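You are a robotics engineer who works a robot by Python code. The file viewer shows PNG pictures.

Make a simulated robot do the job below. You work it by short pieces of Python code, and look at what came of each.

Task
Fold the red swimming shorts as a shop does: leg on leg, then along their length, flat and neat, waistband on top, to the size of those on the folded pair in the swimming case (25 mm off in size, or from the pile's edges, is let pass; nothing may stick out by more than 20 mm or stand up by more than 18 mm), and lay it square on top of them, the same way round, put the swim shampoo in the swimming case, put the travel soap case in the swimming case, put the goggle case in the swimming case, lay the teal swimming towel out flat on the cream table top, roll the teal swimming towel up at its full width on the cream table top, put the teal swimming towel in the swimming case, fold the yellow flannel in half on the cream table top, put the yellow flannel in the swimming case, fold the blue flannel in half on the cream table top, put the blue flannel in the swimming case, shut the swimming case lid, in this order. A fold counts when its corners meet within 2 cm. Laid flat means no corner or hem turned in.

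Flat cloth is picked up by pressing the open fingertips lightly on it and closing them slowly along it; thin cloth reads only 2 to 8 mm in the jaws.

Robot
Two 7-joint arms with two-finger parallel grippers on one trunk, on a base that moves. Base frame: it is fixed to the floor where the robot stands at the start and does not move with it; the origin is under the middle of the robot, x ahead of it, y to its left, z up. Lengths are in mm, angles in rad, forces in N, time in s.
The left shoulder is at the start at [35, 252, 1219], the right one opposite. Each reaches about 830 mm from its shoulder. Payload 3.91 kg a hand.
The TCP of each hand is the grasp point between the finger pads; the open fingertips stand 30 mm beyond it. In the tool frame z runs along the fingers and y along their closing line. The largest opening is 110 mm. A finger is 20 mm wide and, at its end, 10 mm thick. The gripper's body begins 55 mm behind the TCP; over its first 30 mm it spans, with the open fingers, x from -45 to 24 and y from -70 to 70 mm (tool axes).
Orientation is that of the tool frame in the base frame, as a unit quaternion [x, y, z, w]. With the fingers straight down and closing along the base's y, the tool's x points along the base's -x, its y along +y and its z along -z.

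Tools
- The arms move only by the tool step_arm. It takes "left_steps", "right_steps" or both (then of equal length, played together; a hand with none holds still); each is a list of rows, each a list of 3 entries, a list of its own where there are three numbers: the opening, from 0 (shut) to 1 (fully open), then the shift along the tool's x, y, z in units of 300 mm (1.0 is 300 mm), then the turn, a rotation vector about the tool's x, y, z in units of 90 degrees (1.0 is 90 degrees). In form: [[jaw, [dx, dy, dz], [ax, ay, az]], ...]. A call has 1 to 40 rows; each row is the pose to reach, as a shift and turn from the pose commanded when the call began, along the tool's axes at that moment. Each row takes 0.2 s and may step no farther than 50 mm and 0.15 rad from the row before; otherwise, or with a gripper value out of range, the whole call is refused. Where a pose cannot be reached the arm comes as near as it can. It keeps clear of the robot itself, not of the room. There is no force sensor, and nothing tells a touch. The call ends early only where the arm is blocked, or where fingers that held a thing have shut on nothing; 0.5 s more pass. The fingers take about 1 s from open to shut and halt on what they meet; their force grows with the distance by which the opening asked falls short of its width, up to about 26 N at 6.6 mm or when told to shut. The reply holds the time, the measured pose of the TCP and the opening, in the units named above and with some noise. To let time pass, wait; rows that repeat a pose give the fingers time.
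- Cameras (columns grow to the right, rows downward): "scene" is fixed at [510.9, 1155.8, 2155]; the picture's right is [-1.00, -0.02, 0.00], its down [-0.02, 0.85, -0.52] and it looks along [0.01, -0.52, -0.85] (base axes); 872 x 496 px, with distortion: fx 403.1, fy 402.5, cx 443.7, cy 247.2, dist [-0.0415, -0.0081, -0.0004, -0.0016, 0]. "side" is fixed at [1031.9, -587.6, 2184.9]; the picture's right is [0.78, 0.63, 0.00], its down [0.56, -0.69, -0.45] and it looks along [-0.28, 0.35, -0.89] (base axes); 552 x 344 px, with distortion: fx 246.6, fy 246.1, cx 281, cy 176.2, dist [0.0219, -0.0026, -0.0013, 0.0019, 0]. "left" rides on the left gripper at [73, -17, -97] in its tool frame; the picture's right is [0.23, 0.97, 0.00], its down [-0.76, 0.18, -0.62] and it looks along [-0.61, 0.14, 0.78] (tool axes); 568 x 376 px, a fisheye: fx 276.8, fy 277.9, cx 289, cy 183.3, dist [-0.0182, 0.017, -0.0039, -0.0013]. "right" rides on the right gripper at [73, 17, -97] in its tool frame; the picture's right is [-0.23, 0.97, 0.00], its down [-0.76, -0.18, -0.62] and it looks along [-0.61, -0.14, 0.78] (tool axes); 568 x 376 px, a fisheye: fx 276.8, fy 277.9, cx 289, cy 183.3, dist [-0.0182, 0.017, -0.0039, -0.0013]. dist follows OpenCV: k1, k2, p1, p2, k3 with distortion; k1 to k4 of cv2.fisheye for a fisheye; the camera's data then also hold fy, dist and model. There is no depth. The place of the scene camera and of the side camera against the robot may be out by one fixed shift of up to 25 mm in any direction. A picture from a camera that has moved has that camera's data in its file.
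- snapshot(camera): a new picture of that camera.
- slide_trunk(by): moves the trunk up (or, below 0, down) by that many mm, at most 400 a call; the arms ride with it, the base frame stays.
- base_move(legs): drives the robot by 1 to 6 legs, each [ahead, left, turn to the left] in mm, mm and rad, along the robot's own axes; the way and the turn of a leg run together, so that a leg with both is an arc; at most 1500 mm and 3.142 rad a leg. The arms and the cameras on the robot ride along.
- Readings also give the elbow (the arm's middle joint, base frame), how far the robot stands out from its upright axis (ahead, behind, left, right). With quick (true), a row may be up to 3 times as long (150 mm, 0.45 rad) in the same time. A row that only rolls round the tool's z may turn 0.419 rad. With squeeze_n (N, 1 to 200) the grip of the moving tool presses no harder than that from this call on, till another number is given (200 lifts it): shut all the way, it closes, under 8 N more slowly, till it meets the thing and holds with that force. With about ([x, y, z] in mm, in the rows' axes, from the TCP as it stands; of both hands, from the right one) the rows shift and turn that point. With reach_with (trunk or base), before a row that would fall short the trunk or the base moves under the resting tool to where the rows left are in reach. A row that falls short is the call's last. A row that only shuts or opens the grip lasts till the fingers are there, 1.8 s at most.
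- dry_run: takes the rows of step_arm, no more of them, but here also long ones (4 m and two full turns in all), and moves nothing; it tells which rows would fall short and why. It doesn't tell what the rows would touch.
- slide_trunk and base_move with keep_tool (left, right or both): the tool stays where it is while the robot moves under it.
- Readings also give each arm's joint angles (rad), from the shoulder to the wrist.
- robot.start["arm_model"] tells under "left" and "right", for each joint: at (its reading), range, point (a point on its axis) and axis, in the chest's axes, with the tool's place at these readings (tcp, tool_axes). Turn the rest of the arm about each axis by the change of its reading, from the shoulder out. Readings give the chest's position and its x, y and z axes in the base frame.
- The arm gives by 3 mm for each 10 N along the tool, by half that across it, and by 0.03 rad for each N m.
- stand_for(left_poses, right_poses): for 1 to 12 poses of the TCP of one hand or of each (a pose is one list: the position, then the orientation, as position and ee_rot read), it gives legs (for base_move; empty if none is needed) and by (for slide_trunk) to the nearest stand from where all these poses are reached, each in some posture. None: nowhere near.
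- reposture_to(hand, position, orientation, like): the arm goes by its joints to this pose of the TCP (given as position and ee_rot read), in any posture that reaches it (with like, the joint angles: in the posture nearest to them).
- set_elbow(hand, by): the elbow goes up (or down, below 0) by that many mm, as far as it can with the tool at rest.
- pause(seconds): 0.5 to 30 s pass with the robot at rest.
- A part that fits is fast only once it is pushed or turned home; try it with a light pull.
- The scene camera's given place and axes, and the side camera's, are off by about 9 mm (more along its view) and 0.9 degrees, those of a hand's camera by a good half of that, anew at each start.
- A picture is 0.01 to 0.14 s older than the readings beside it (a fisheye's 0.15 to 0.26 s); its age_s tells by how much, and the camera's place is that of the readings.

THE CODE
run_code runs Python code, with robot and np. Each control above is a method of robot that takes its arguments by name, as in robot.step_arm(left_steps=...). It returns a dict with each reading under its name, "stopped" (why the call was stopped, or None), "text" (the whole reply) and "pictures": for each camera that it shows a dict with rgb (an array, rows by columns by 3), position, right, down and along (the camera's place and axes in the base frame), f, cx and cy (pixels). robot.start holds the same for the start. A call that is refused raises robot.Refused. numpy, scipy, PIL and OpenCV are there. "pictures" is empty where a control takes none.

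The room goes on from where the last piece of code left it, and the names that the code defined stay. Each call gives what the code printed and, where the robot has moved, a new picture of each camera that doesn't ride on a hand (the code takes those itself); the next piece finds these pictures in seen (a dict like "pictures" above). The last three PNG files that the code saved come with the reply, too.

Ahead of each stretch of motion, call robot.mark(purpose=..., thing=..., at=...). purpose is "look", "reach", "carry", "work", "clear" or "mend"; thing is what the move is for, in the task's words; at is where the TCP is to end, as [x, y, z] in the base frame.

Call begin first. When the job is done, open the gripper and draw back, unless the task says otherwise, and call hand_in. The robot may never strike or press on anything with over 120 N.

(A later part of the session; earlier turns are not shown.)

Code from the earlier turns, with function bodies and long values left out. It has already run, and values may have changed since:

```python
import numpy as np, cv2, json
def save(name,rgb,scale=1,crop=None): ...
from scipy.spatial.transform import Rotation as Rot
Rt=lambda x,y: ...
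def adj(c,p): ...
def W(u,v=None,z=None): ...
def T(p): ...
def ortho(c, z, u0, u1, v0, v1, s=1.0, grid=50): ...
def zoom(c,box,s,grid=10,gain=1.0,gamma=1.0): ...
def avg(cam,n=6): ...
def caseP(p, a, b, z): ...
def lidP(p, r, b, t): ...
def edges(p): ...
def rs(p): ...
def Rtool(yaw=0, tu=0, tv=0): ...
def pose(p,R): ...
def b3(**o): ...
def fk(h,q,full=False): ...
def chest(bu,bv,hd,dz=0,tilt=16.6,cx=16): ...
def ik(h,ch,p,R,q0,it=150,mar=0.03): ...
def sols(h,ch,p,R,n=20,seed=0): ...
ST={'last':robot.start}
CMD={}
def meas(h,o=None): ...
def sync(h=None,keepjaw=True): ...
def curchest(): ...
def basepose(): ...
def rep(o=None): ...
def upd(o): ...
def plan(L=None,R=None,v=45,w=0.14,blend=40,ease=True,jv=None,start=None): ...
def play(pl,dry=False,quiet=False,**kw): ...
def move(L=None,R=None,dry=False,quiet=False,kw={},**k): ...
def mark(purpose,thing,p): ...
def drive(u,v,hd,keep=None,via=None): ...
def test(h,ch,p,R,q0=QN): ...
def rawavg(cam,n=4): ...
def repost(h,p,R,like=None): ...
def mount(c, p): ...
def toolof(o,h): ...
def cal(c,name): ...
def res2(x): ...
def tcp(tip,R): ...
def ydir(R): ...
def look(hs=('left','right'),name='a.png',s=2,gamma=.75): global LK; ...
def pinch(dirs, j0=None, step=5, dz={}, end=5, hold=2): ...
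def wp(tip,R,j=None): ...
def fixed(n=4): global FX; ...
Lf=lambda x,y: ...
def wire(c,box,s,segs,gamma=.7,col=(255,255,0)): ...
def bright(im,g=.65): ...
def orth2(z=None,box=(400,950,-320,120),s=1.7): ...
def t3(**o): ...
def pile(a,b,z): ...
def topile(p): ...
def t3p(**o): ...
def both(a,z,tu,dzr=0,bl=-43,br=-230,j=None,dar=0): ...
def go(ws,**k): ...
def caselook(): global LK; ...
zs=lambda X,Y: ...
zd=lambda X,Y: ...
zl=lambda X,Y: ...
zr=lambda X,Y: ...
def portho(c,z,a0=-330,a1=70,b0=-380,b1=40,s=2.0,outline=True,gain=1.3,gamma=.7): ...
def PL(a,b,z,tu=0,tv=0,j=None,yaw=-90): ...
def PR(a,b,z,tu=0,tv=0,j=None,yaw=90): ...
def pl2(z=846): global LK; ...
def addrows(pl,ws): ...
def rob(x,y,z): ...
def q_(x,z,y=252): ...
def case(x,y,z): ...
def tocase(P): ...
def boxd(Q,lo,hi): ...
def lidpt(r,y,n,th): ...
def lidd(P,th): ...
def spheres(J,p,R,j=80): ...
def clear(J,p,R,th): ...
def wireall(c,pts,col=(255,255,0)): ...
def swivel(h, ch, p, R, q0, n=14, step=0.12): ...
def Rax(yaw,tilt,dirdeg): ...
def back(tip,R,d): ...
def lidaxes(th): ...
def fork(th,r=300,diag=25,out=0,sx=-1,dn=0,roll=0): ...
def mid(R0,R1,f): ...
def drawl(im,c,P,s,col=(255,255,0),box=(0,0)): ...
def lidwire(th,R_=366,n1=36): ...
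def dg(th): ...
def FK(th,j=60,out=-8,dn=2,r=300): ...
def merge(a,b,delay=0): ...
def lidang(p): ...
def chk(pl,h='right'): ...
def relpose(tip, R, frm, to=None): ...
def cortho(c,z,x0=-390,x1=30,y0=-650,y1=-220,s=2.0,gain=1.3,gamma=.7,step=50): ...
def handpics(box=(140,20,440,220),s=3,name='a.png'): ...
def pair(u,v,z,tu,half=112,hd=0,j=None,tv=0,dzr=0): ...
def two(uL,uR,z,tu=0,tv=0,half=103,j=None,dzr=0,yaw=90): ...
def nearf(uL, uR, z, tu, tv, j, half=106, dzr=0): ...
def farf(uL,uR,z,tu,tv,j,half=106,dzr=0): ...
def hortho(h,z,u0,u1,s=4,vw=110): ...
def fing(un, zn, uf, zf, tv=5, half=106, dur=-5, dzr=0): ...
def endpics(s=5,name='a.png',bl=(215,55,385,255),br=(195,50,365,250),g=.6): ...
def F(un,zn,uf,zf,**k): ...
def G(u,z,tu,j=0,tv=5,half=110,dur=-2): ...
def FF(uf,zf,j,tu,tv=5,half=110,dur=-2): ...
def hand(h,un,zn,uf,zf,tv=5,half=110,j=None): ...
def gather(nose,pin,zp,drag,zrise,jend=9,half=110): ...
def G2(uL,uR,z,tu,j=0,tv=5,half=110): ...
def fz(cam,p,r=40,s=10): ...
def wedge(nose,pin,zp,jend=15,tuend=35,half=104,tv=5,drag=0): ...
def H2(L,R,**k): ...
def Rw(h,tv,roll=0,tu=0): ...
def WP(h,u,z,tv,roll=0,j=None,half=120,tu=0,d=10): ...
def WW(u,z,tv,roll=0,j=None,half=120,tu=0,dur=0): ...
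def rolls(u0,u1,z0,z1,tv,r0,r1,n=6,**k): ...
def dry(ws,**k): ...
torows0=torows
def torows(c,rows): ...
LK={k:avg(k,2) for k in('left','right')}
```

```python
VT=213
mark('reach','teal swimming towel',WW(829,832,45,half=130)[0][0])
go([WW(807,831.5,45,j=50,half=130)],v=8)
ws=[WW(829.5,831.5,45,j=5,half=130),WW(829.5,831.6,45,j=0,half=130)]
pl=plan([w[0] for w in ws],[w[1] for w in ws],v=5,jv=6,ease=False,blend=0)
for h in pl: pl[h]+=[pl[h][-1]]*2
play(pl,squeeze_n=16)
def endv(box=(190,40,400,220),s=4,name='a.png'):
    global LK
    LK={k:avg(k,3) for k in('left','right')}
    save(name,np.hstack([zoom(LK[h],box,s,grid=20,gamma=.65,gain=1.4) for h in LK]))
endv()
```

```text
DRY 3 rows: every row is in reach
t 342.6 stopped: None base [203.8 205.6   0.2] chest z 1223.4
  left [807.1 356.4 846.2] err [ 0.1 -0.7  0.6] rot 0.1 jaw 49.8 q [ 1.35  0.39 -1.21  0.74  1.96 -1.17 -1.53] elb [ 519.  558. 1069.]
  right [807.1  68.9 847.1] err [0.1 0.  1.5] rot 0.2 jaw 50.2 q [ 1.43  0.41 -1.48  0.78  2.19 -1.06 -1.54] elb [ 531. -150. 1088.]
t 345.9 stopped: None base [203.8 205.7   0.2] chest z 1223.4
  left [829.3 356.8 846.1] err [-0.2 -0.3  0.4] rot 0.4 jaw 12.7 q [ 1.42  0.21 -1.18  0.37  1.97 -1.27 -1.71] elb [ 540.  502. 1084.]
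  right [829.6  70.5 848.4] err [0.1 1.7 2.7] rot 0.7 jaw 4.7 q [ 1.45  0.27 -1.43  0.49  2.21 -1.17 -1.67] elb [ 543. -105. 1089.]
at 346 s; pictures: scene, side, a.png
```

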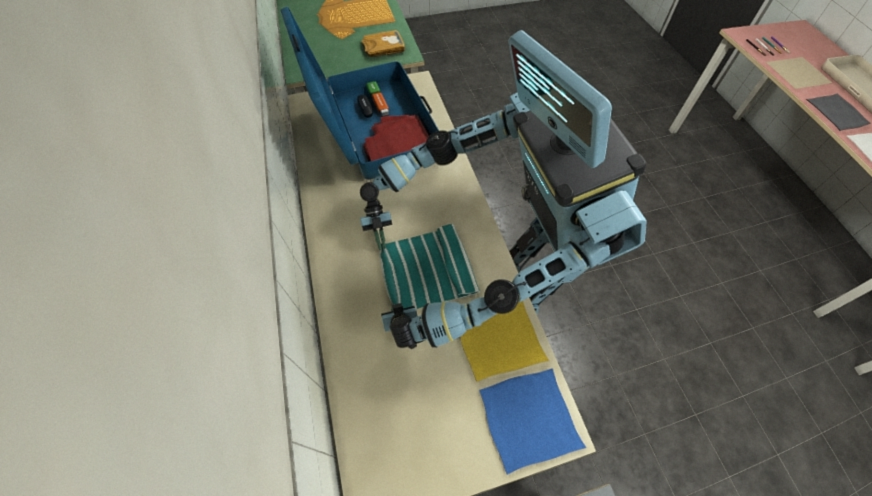

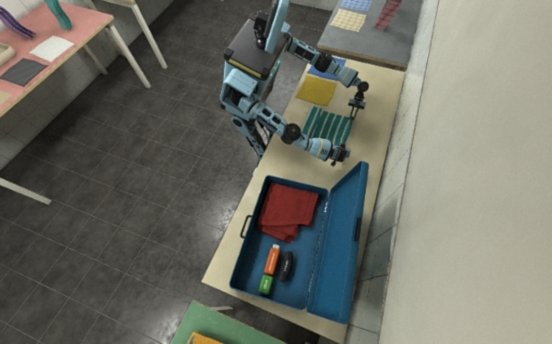

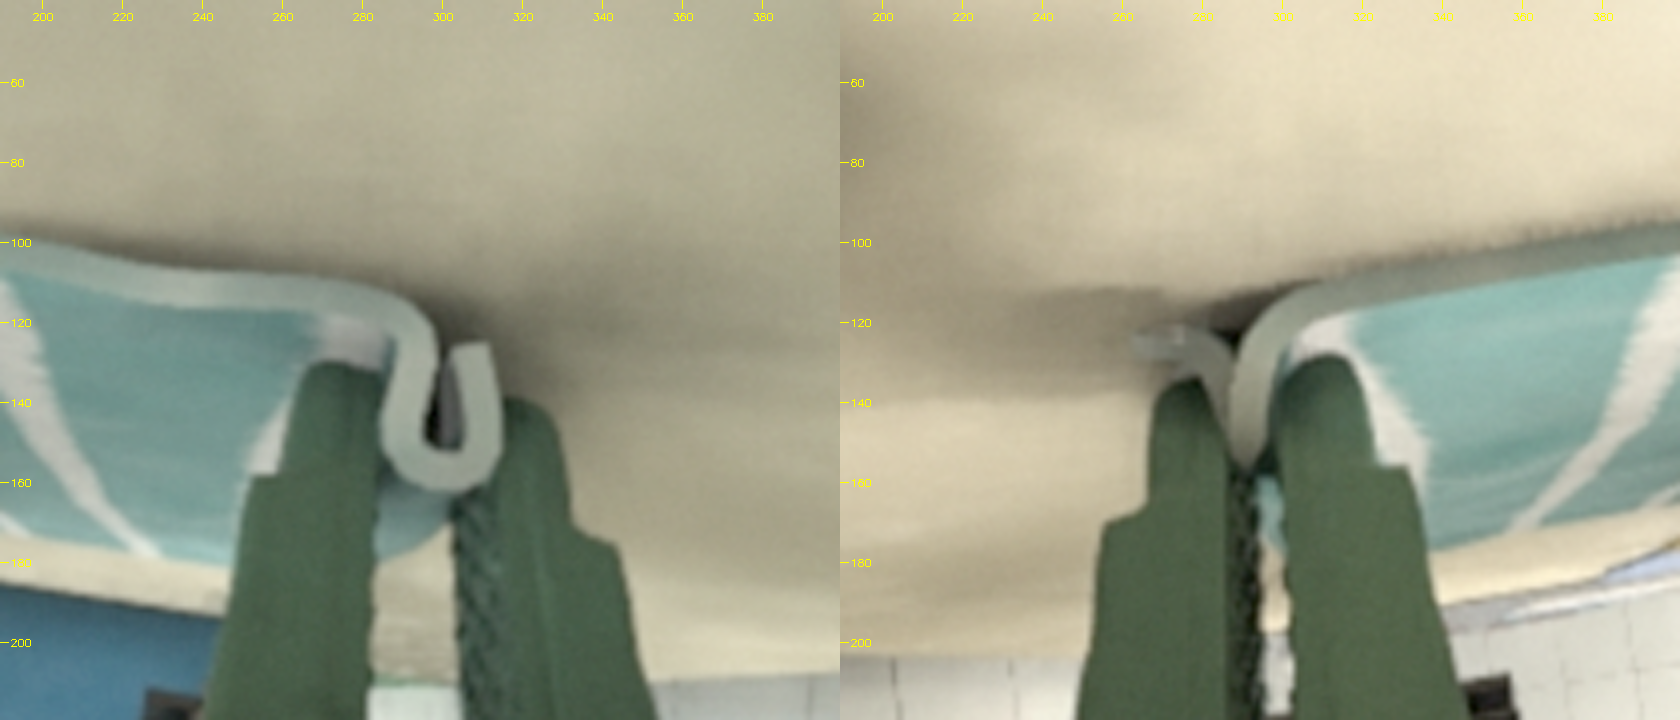

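```python
mark('mend','teal swimming towel',WW(805,1372,90,half=131)[0][0])
go([WW(826,846,46,j=0,half=130)],v=8)
if min(ST['last']['left_opening'],ST['last']['right_opening'])>2.5:
    go([WW(800,930,62,half=130),WW(790,1120,84,half=131),WW(805,1372,90,half=131)],v=[26,38,38],blend=50)
    endv(box=(100,0,480,300),s=2.3)
    fixed(3);save('b.png',np.hstack([fz('scene',[800,213,1100],110,4),fz('side',[800,213,1100],110,4)]))
```

```text
DRY 3 rows: every row is in reach
t 346.9 stopped: None base [203.8 205.6   0.2] chest z 1223.3
  left [826.4 357.3 860.9] err [ 0.4 -0.   1. ] rot 0.3 jaw 12.7 q [ 1.4   0.3  -1.17  0.56  1.96 -1.24 -1.61] elb [ 533.  532. 1081.]
  right [825.7  68.2 860.2] err [-0.3 -0.4  0.3] rot 0.3 jaw 4.7 q [ 1.45  0.34 -1.43  0.62  2.19 -1.14 -1.6 ] elb [ 539. -127. 1093.]
DRY 16 rows: every row is in reach
t 350.8 stopped: None base [203.8 205.6   0.2] chest z 1224.1
  left [ 805.4  363.4 1372.6] err [ 0.4 -0.6  0.6] rot 0.1 jaw 12.7 q [ 1.8   0.49 -0.76  0.95  2.43 -1.35 -0.99] elb [ 540.  597. 1221.]
  right [ 804.8   62.  1372.1] err [-0.2 -0.   0.1] rot 0.4 jaw 4.6 q [ 1.8   0.51 -0.81  1.    2.48 -1.29 -0.99] elb [ 542. -189. 1221.]
Traceback (most recent call last):
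  File "code147", line 6, in <module>
    fixed(3);save('b.png',np.hstack([fz('scene',[800,213,1100],110,4),fz('side',[800,213,1100],110,4)]))
                                                                      ~~^^^^^^^^^^^^^^^^^^^^^^^^^^^^^
  File "code133", line 5, in fz
    u,v=proj(FX[cam],W(p))[0].astype(int);return zoom(FX[cam],(u-r,v-r,u+r,v+r),s,grid=10,gamma=.7,gain=1.2)
                                                 ~~~~^^^^^^^^^^^^^^^^^^^^^^^^^^^^^^^^^^^^^^^^^^^^^^^^^^^^^^^
  File "code5", line 6, in zoom
    im=cv2.resize((im*255).astype(np.uint8),None,fx=s,fy=s,interpolation=cv2.INTER_CUBIC)
cv2.error: OpenCV(4.12.0) /io/opencv/modules/imgproc/src/resize.cpp:4208: error: (-215:Assertion failed) !ssize.empty() in function 'resize'
at 353 s; pictures: scene, side, a.png
```

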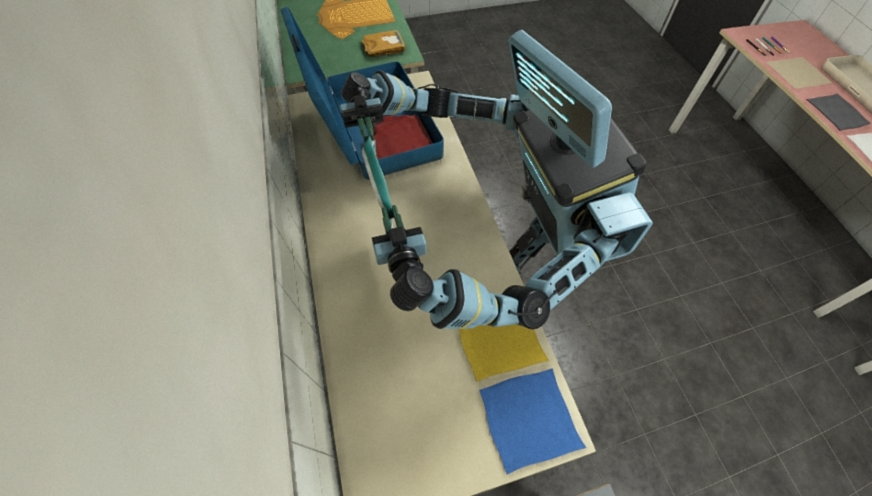

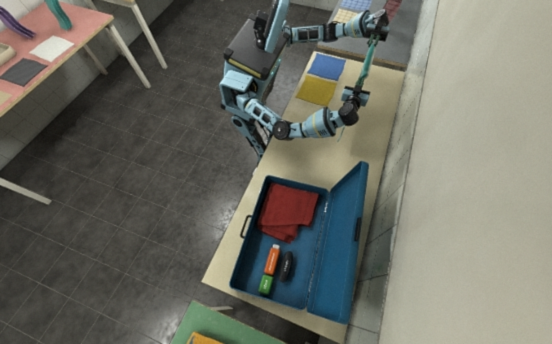

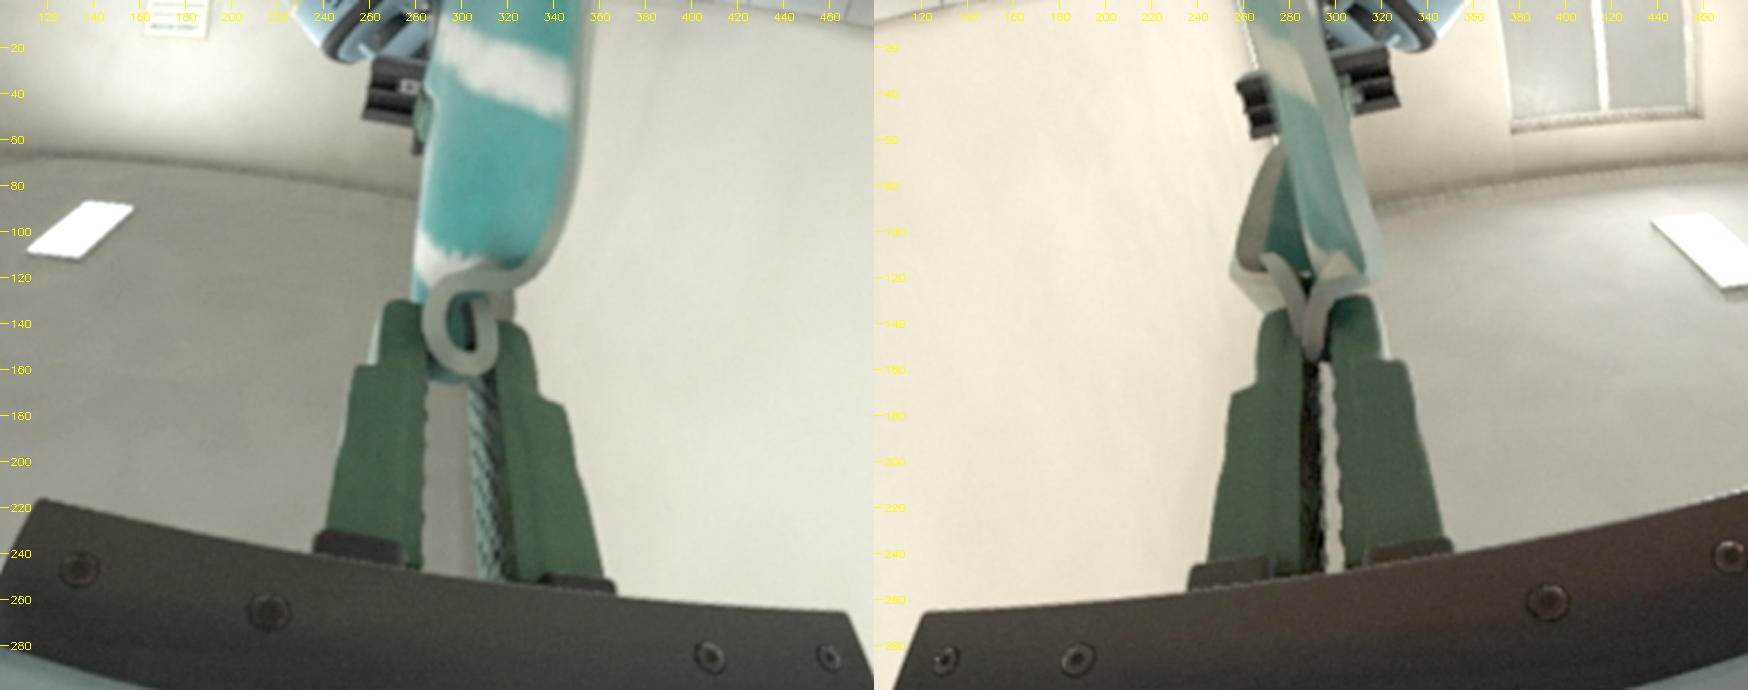

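```python
mark('mend','teal swimming towel',WW(525,945,90,half=131)[0][0])
ok=go([WW(835,1310,90,half=131),WW(822,1262,90,half=131),WW(525,945,90,half=131)],v=[22,24,38],blend=30)
def spin(r0,r1,u,z,tv=90,half=131,j=None,step=21,dur=0):
    n=int(np.ceil(abs(r1-r0)/step))+1;wt=np.ones(n);wt[0]=.55;wt[-1]=.45;f=np.cumsum(wt)/wt.sum()
    pl={h:[] for h in('left','right')}
    for x in f:
        for h in pl:
            p,R,_=CMD[h];s=1 if h=='left' else -1
            pl[h].append((p,R@Rot.from_euler('z',-s*(r1-r0)*x,degrees=True).as_matrix(),CMD[h][2] if j is None else j))
    return pl
if ok:
    fixed(3);save('b.png',np.hstack([bright(ortho(FX[k],821,440,900,20,400,s=1.8)) for k in FX]))
    endv(box=(100,0,480,300),s=2.3)
```

```text
DRY 18 rows: every row is in reach
t 357.2 stopped: None base [203.8 205.7   0.2] chest z 1223.5
  left [525.1 364.4 945.7] err [0.1 0.4 0.7] rot 0.4 jaw 12.7 q [ 0.36  0.96 -0.61  1.96  2.51 -0.92 -1.78] elb [ 275.  721. 1017.]
  right [525.2  62.3 945.5] err [0.2 0.3 0.5] rot 0.3 jaw 4.6 q [ 0.4   0.97 -0.68  1.98  2.52 -0.86 -1.8 ] elb [ 287. -310. 1017.]
at 357 s; pictures: scene, side, b.png, a.png
```

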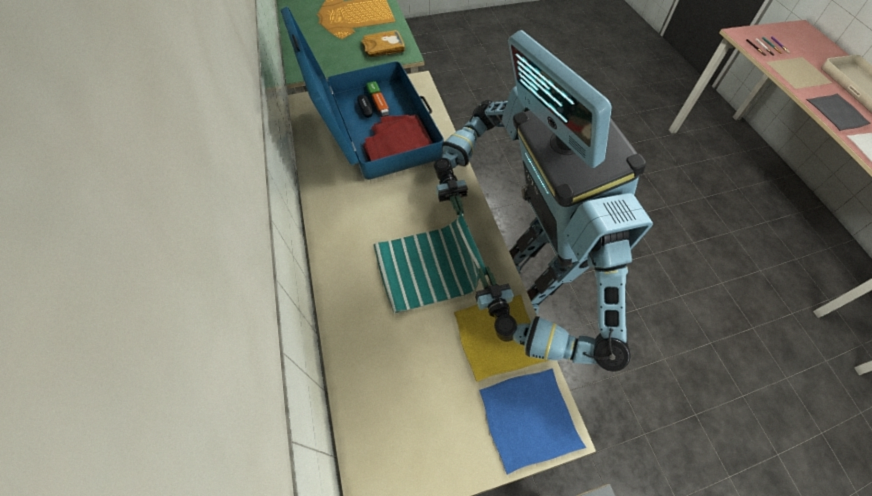

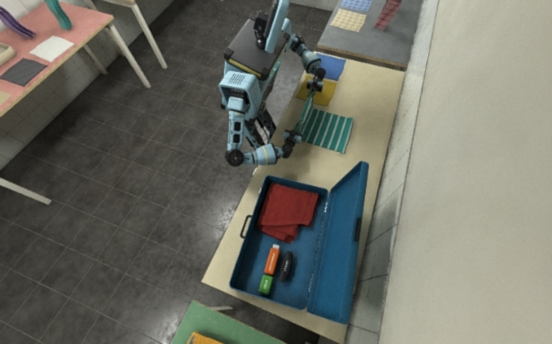

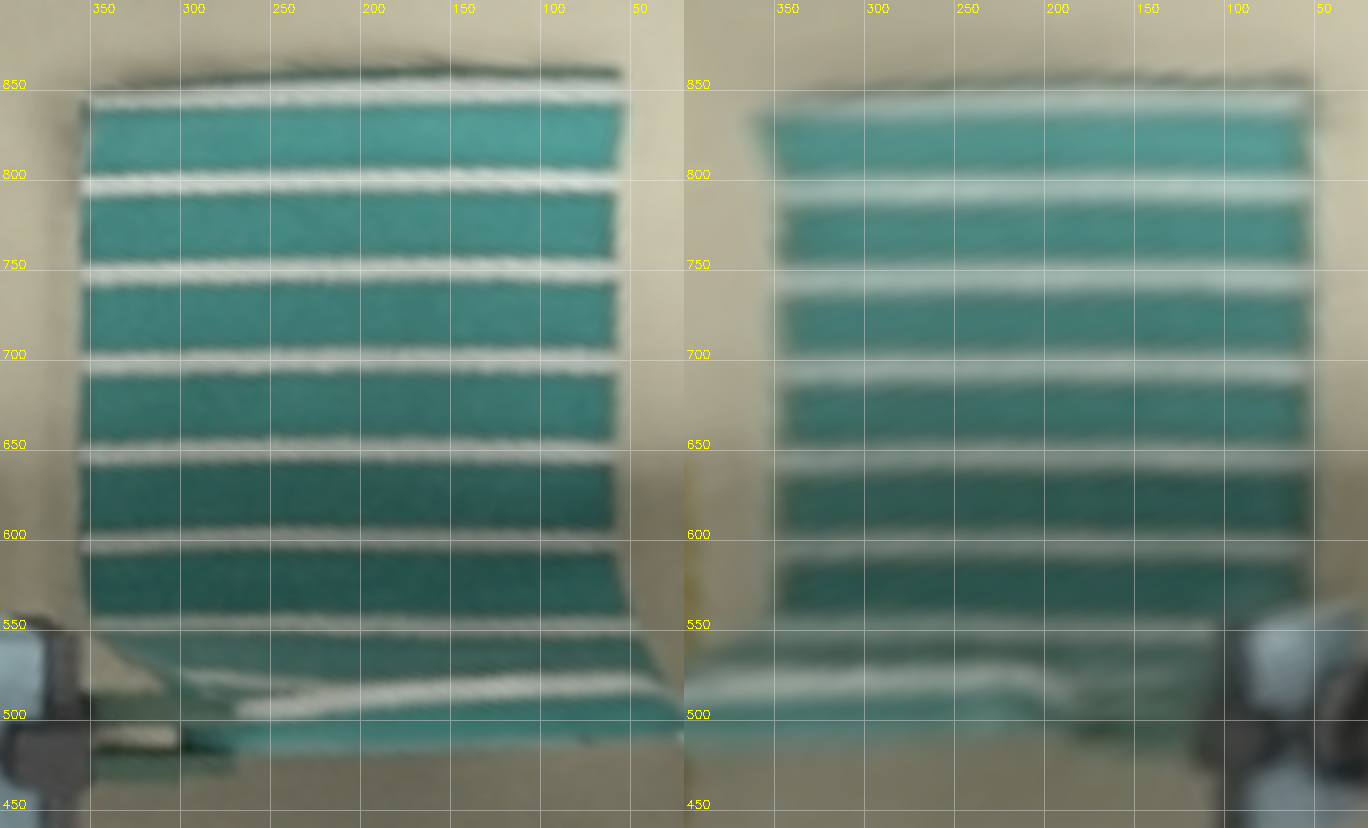

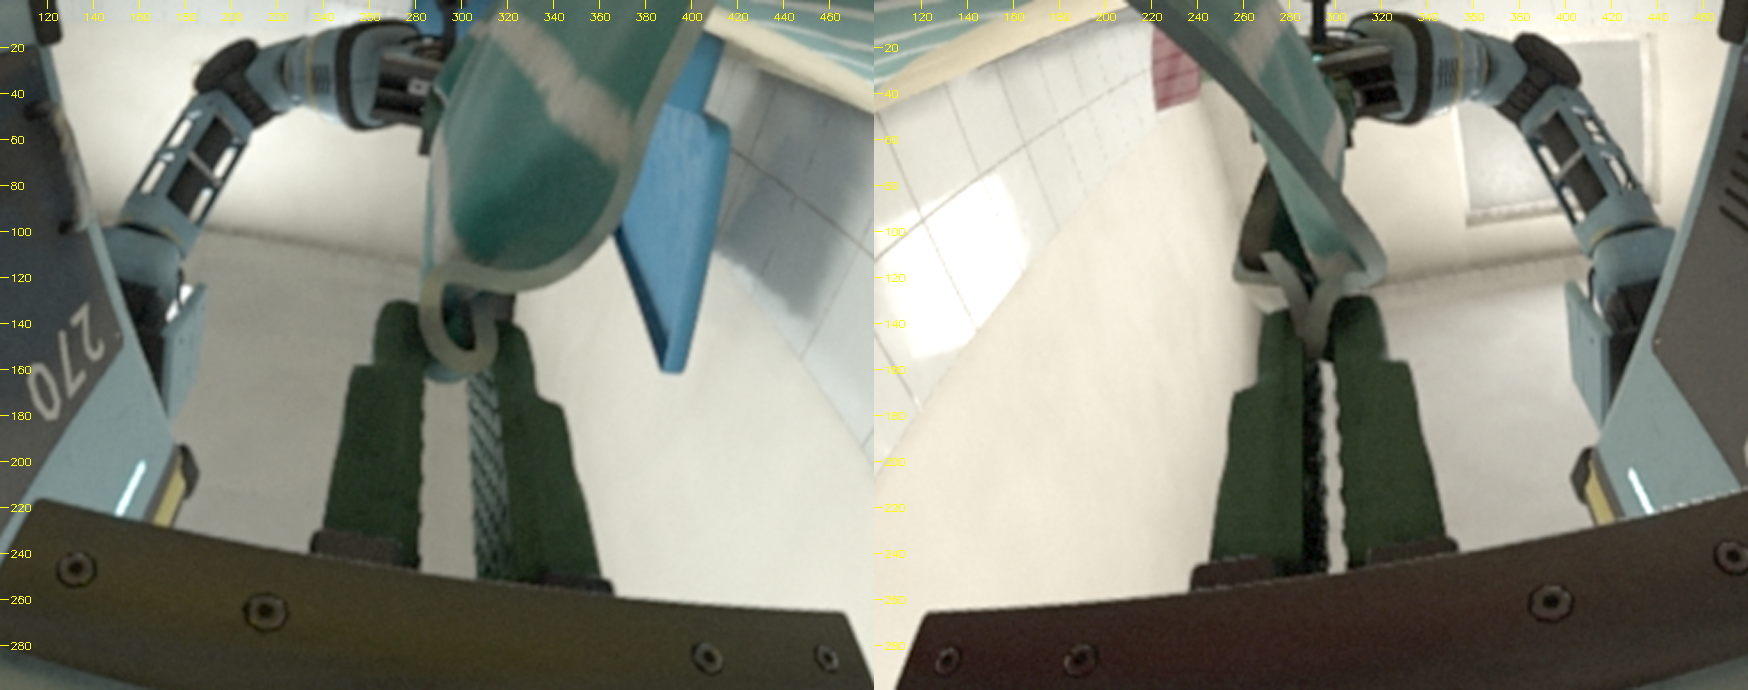

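```python
mark('work','teal swimming towel',CMD['left'][0])
pl=spin(0,275,525,945)
print(np.round(np.abs(pl['left'][-1][1]-Rw('left',90,275)).max(),3))
o=play(pl,dry=True)
if 'every row' in o['text']: play(pl)
fixed(3);save('b.png',np.hstack([fz('scene',[620,213,880],62,7),fz('side',[620,213,880],62,7)]))
endv(box=(150,0,440,240),s=3)
```

```text
0.0
DRY 15 rows: every row is in reach
t 360.8 stopped: None base [203.8 205.7   0.2] chest z 1223.8
  left [525.3 364.2 946.1] err [0.3 0.2 1.1] rot 0.3 jaw 5.0 q [ 0.54  1.07 -0.86  1.96  2.69 -0.85  2.86] elb [ 300.  737. 1048.]
  right [525.   62.4 945.1] err [0.  0.4 0.1] rot 0.2 jaw 4.0 q [ 0.55  1.04 -0.88  1.98  2.68 -0.8   2.87] elb [ 307. -323. 1042.]
at 361 s; pictures: scene, side, b.png, a.png
```

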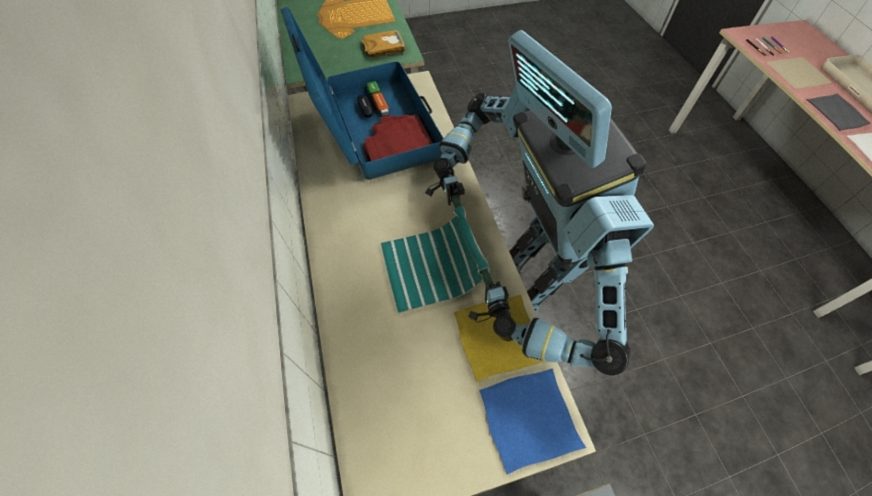

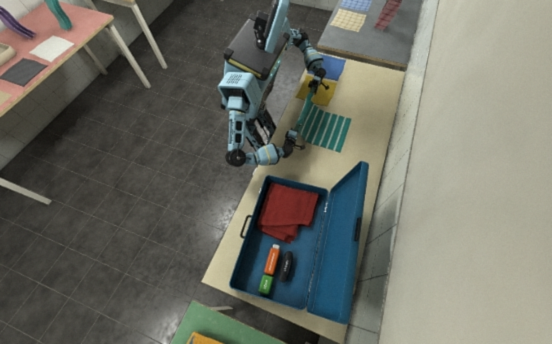

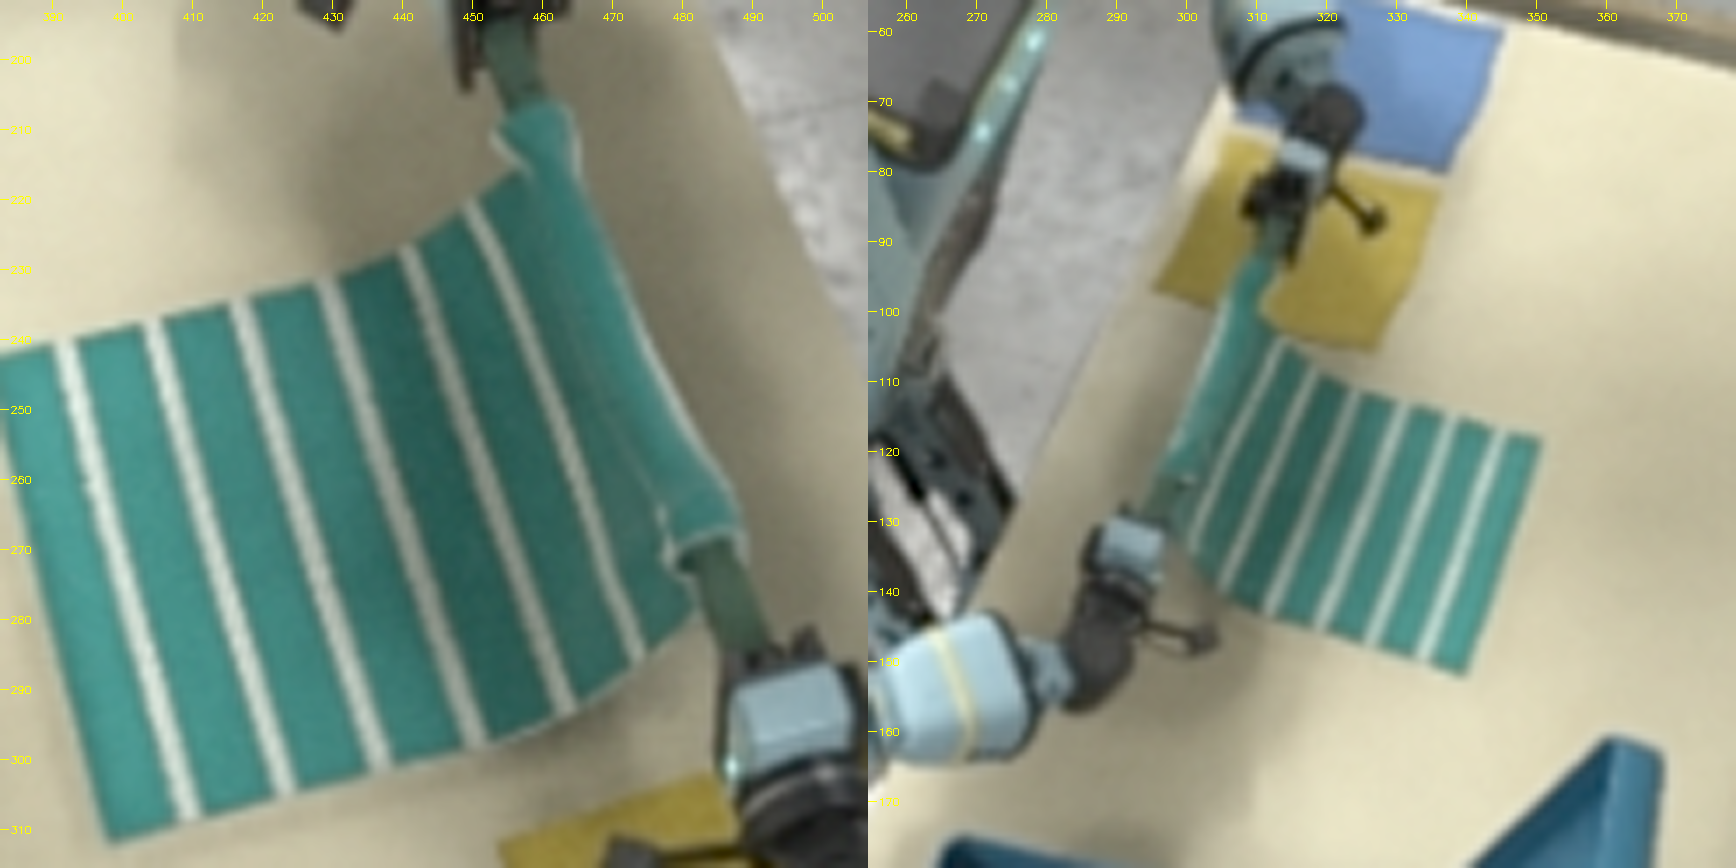

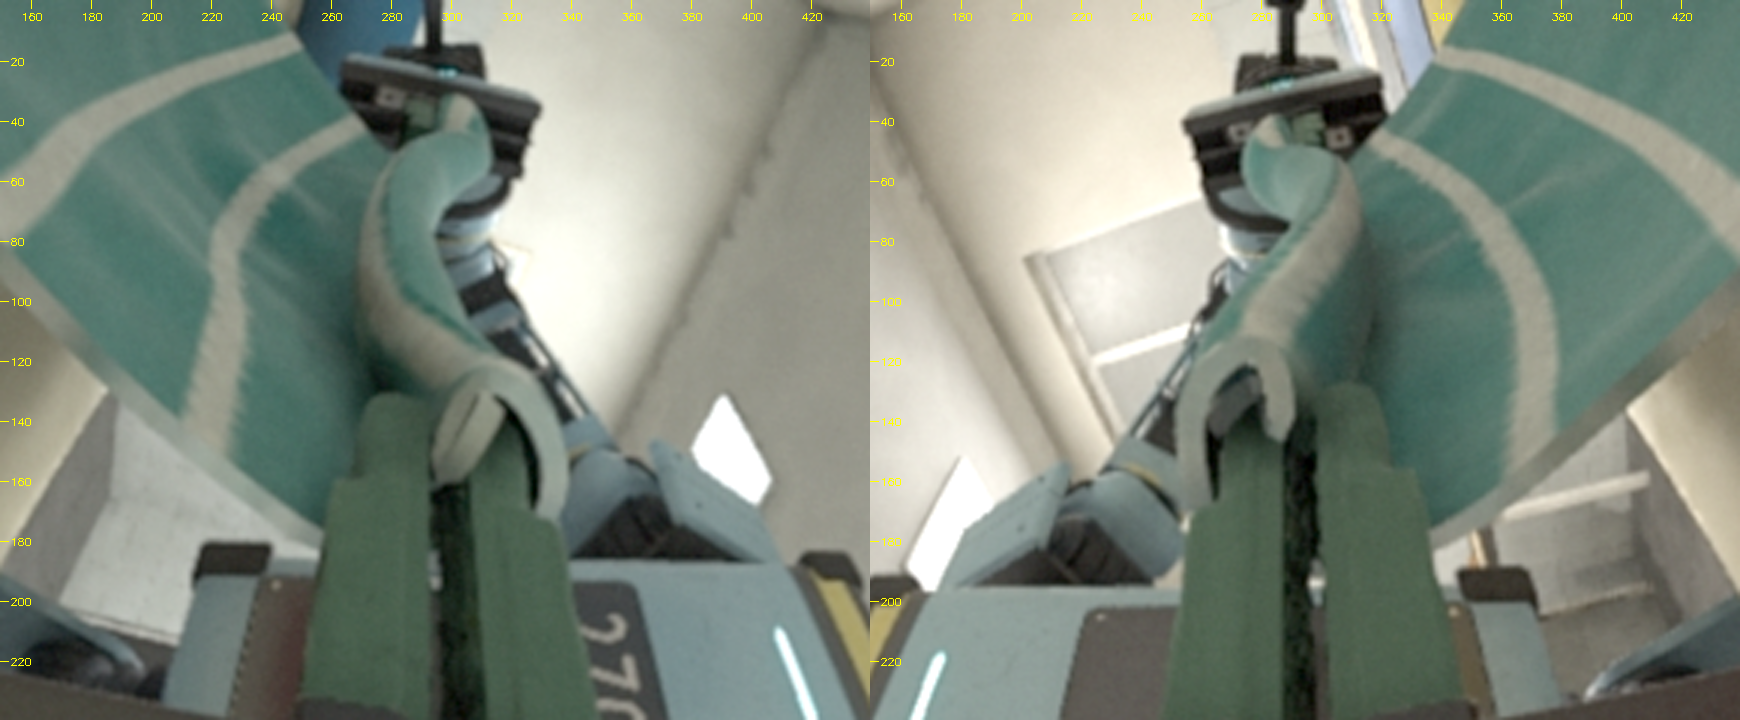

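```python
im=ortho(FX['scene'],821,700,900,150,260,s=2,grid=0).astype(float).mean(1)
g=im[:,0];k=np.where(g<110)[0][0];ue=900-k/2;print('far end',ue)
ud=float(np.clip(ue-358-3,455,500));print(ud)
mark('work','teal swimming towel',WW(ud,840,50,275,half=131)[0][0])
go([WW((525+ud)/2,895,70,275,half=131),WW(ud,840,50,275,half=131)],v=[18,14])
fixed(3);save('b.png',np.hstack([fz('scene',[620,213,850],62,7),fz('side',[620,213,850],62,7)]))
endv(box=(150,0,440,240),s=3)
```

```text
far end 837.0
476.0
DRY 8 rows: every row is in reach
t 363.4 stopped: None base [203.8 205.6   0.2] chest z 1225.0
  left [476.2 359.9 853.8] err [0.2 0.5 0.9] rot 0.2 jaw 4.9 q [ 1.83  0.98 -2.5   2.2   2.58 -0.06  3.04] elb [ 434.  724. 1189.]
  right [475.8  66.5 853.7] err [-0.2 -0.1  0.8] rot 0.2 jaw 3.9 q [ 1.83  0.93 -2.5   2.21  2.63  0.    3.02] elb [ 454. -301. 1189.]
at 363 s; pictures: scene, side, b.png, a.png
```

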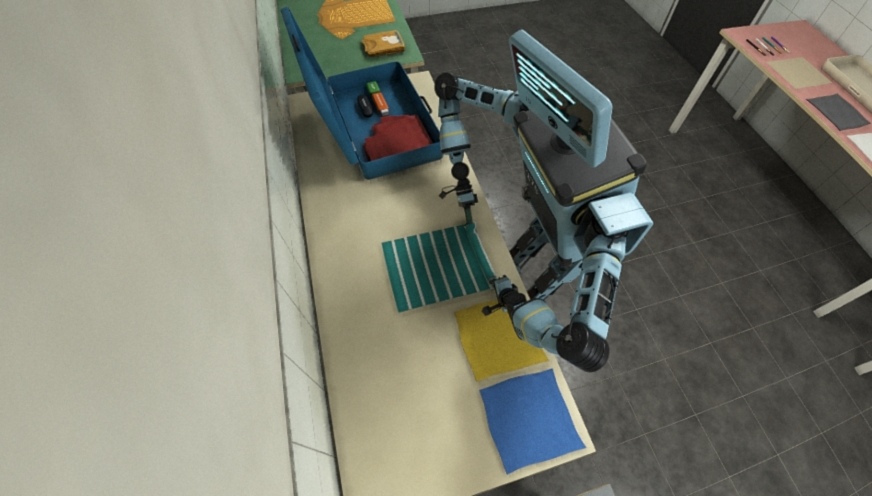

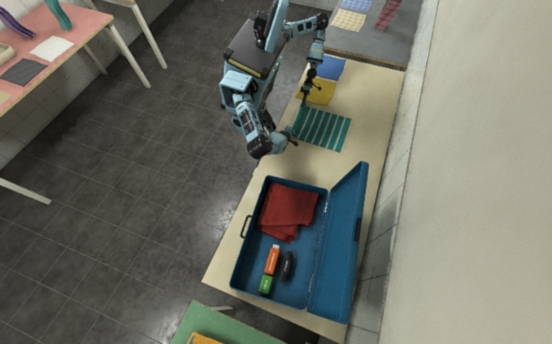

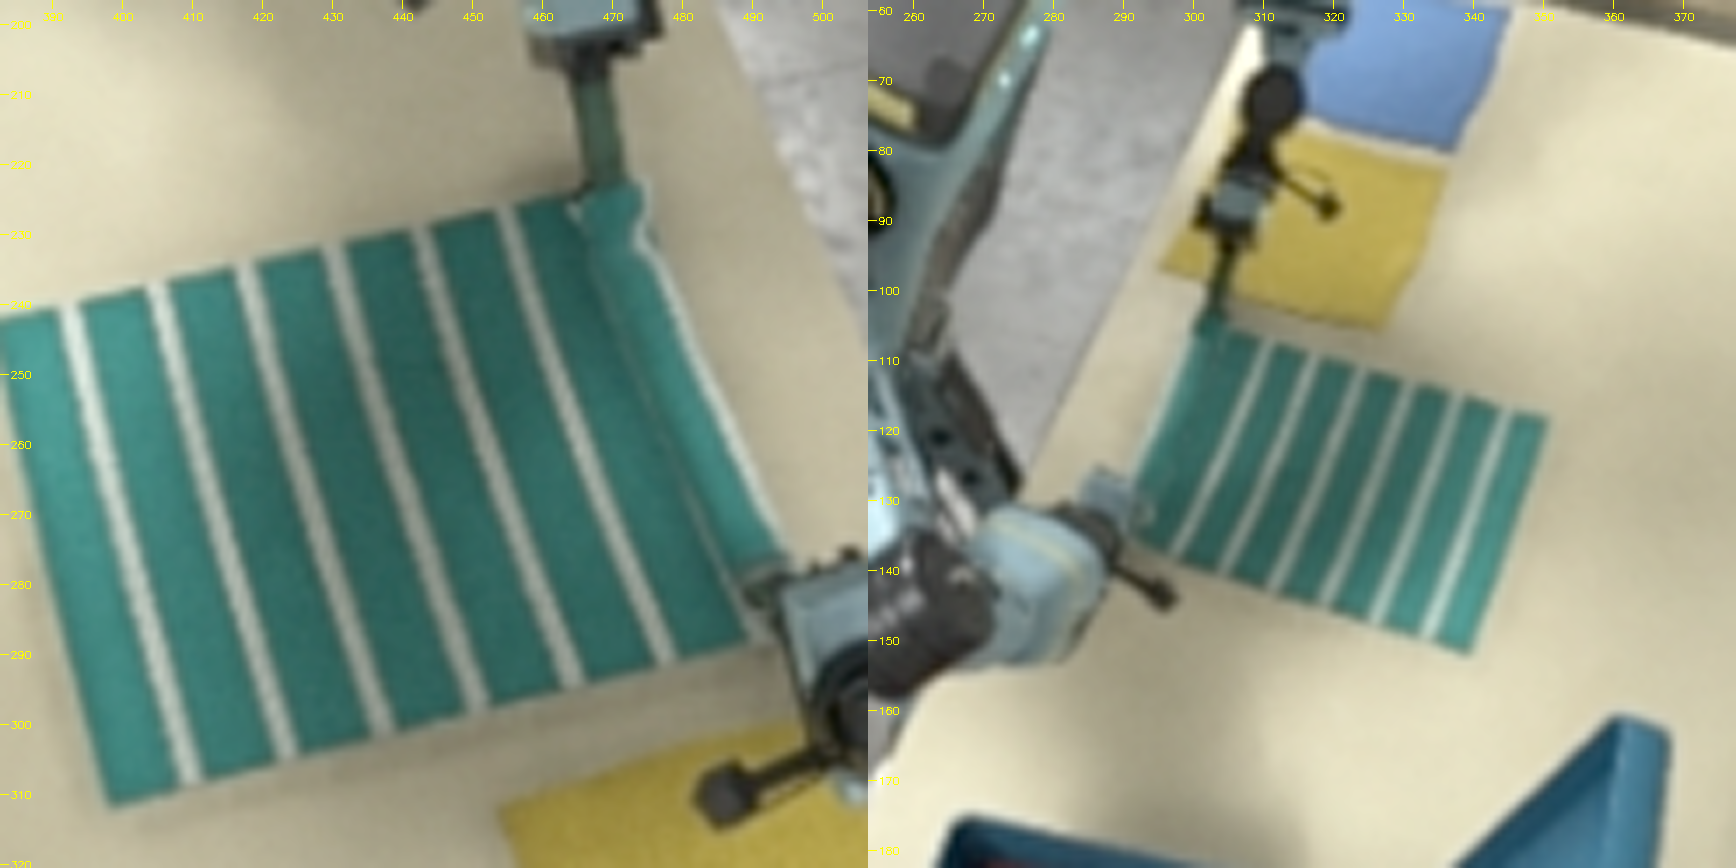

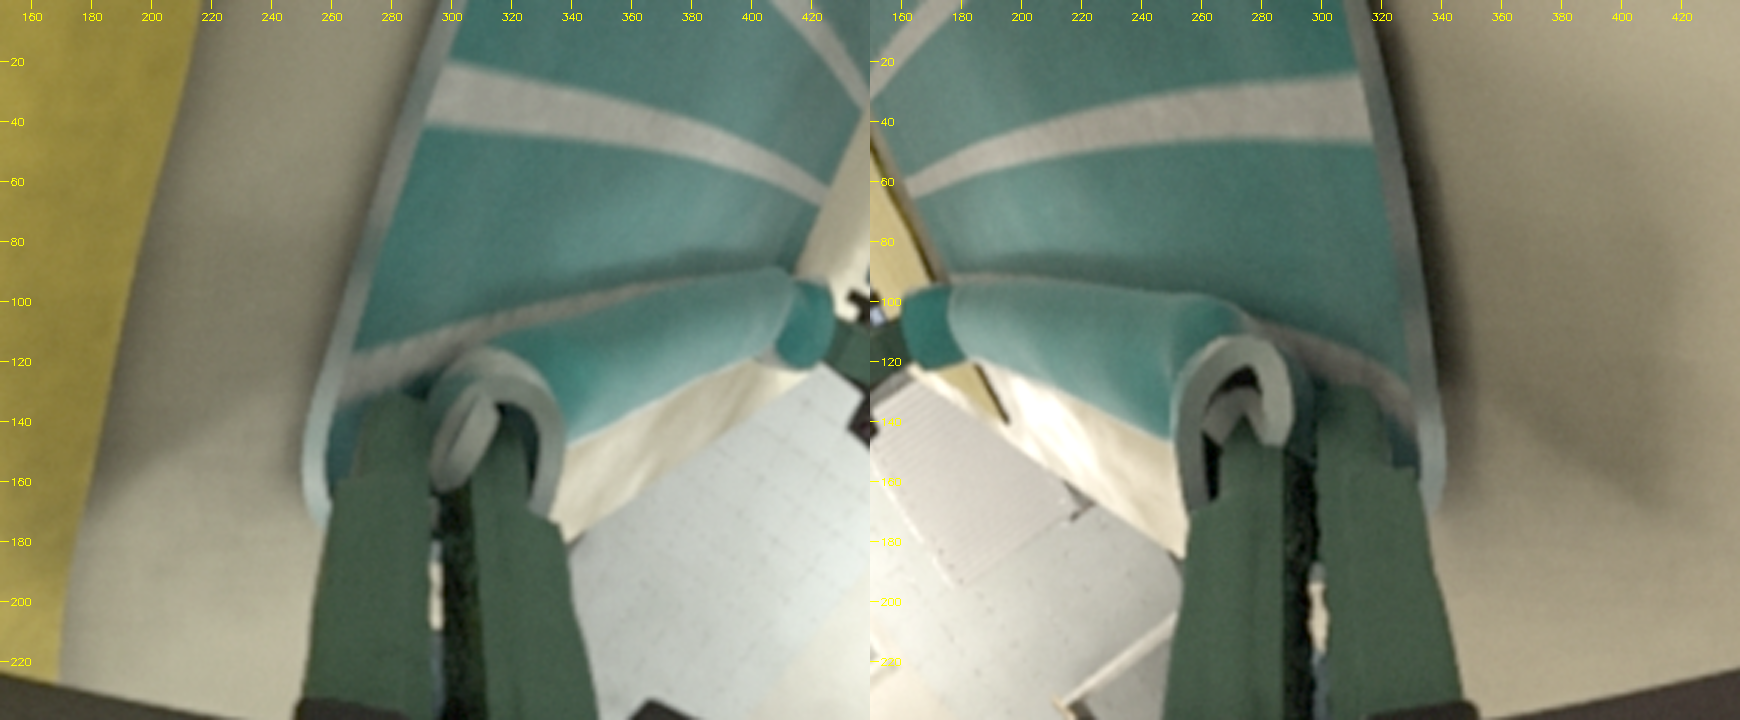

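```python
mark('work','teal swimming towel',WW(ud,862,48,275,half=184)[0][0])
go([WW(ud,843,50,275,j=13,half=133),WW(ud,851,50,275,j=13,half=170),WW(ud,864,48,275,j=16,half=184)],v=[4,12,14],jv=7,blend=6)
pl=spin(275,0,0,0,j=58)
o=play(pl,dry=True)
if 'every row' in o['text']: play(pl)
fixed(4);save('b.png',np.hstack([bright(ortho(FX[k],830,420,860,20,400,s=2.2)) for k in FX]))
endv(box=(170,40,420,220),s=3.5)
```

```text
DRY 8 rows: left hand would fall short: row 7, 8 (row 7: joint 3, 7 at its end (1 is at the shoulder); short by 12.0 mm and 0.017 rad; another posture of the arm reaches the last pose; with reach_with the robot looks for a place from which the rows are in reach)
right hand would fall short: row 7, 8 (row 7: joint 3, 7 at its end (1 is at the shoulder); short by 12.0 mm and 0.017 rad; another posture of the arm reaches the last pose; with reach_with the robot looks for a place from which the rows are in reach)
DRY 15 rows: every row is in reach
t 367.5 stopped: None base [203.8 205.6   0.2] chest z 1224.0
  left [475.8 359.3 853.4] err [-0.2  0.   0.5] rot 0.1 jaw 58.3 q [ 1.36  1.15 -1.91  2.2   1.64 -0.35 -0.95] elb [ 373.  750. 1132.]
  right [476.1  67.  852.6] err [ 0.1  0.3 -0.3] rot 0.2 jaw 58.3 q [ 1.52  1.08 -2.1   2.21  1.52 -0.24 -0.77] elb [ 406. -327. 1143.]
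at 368 s; pictures: scene, side, b.png, a.png
```

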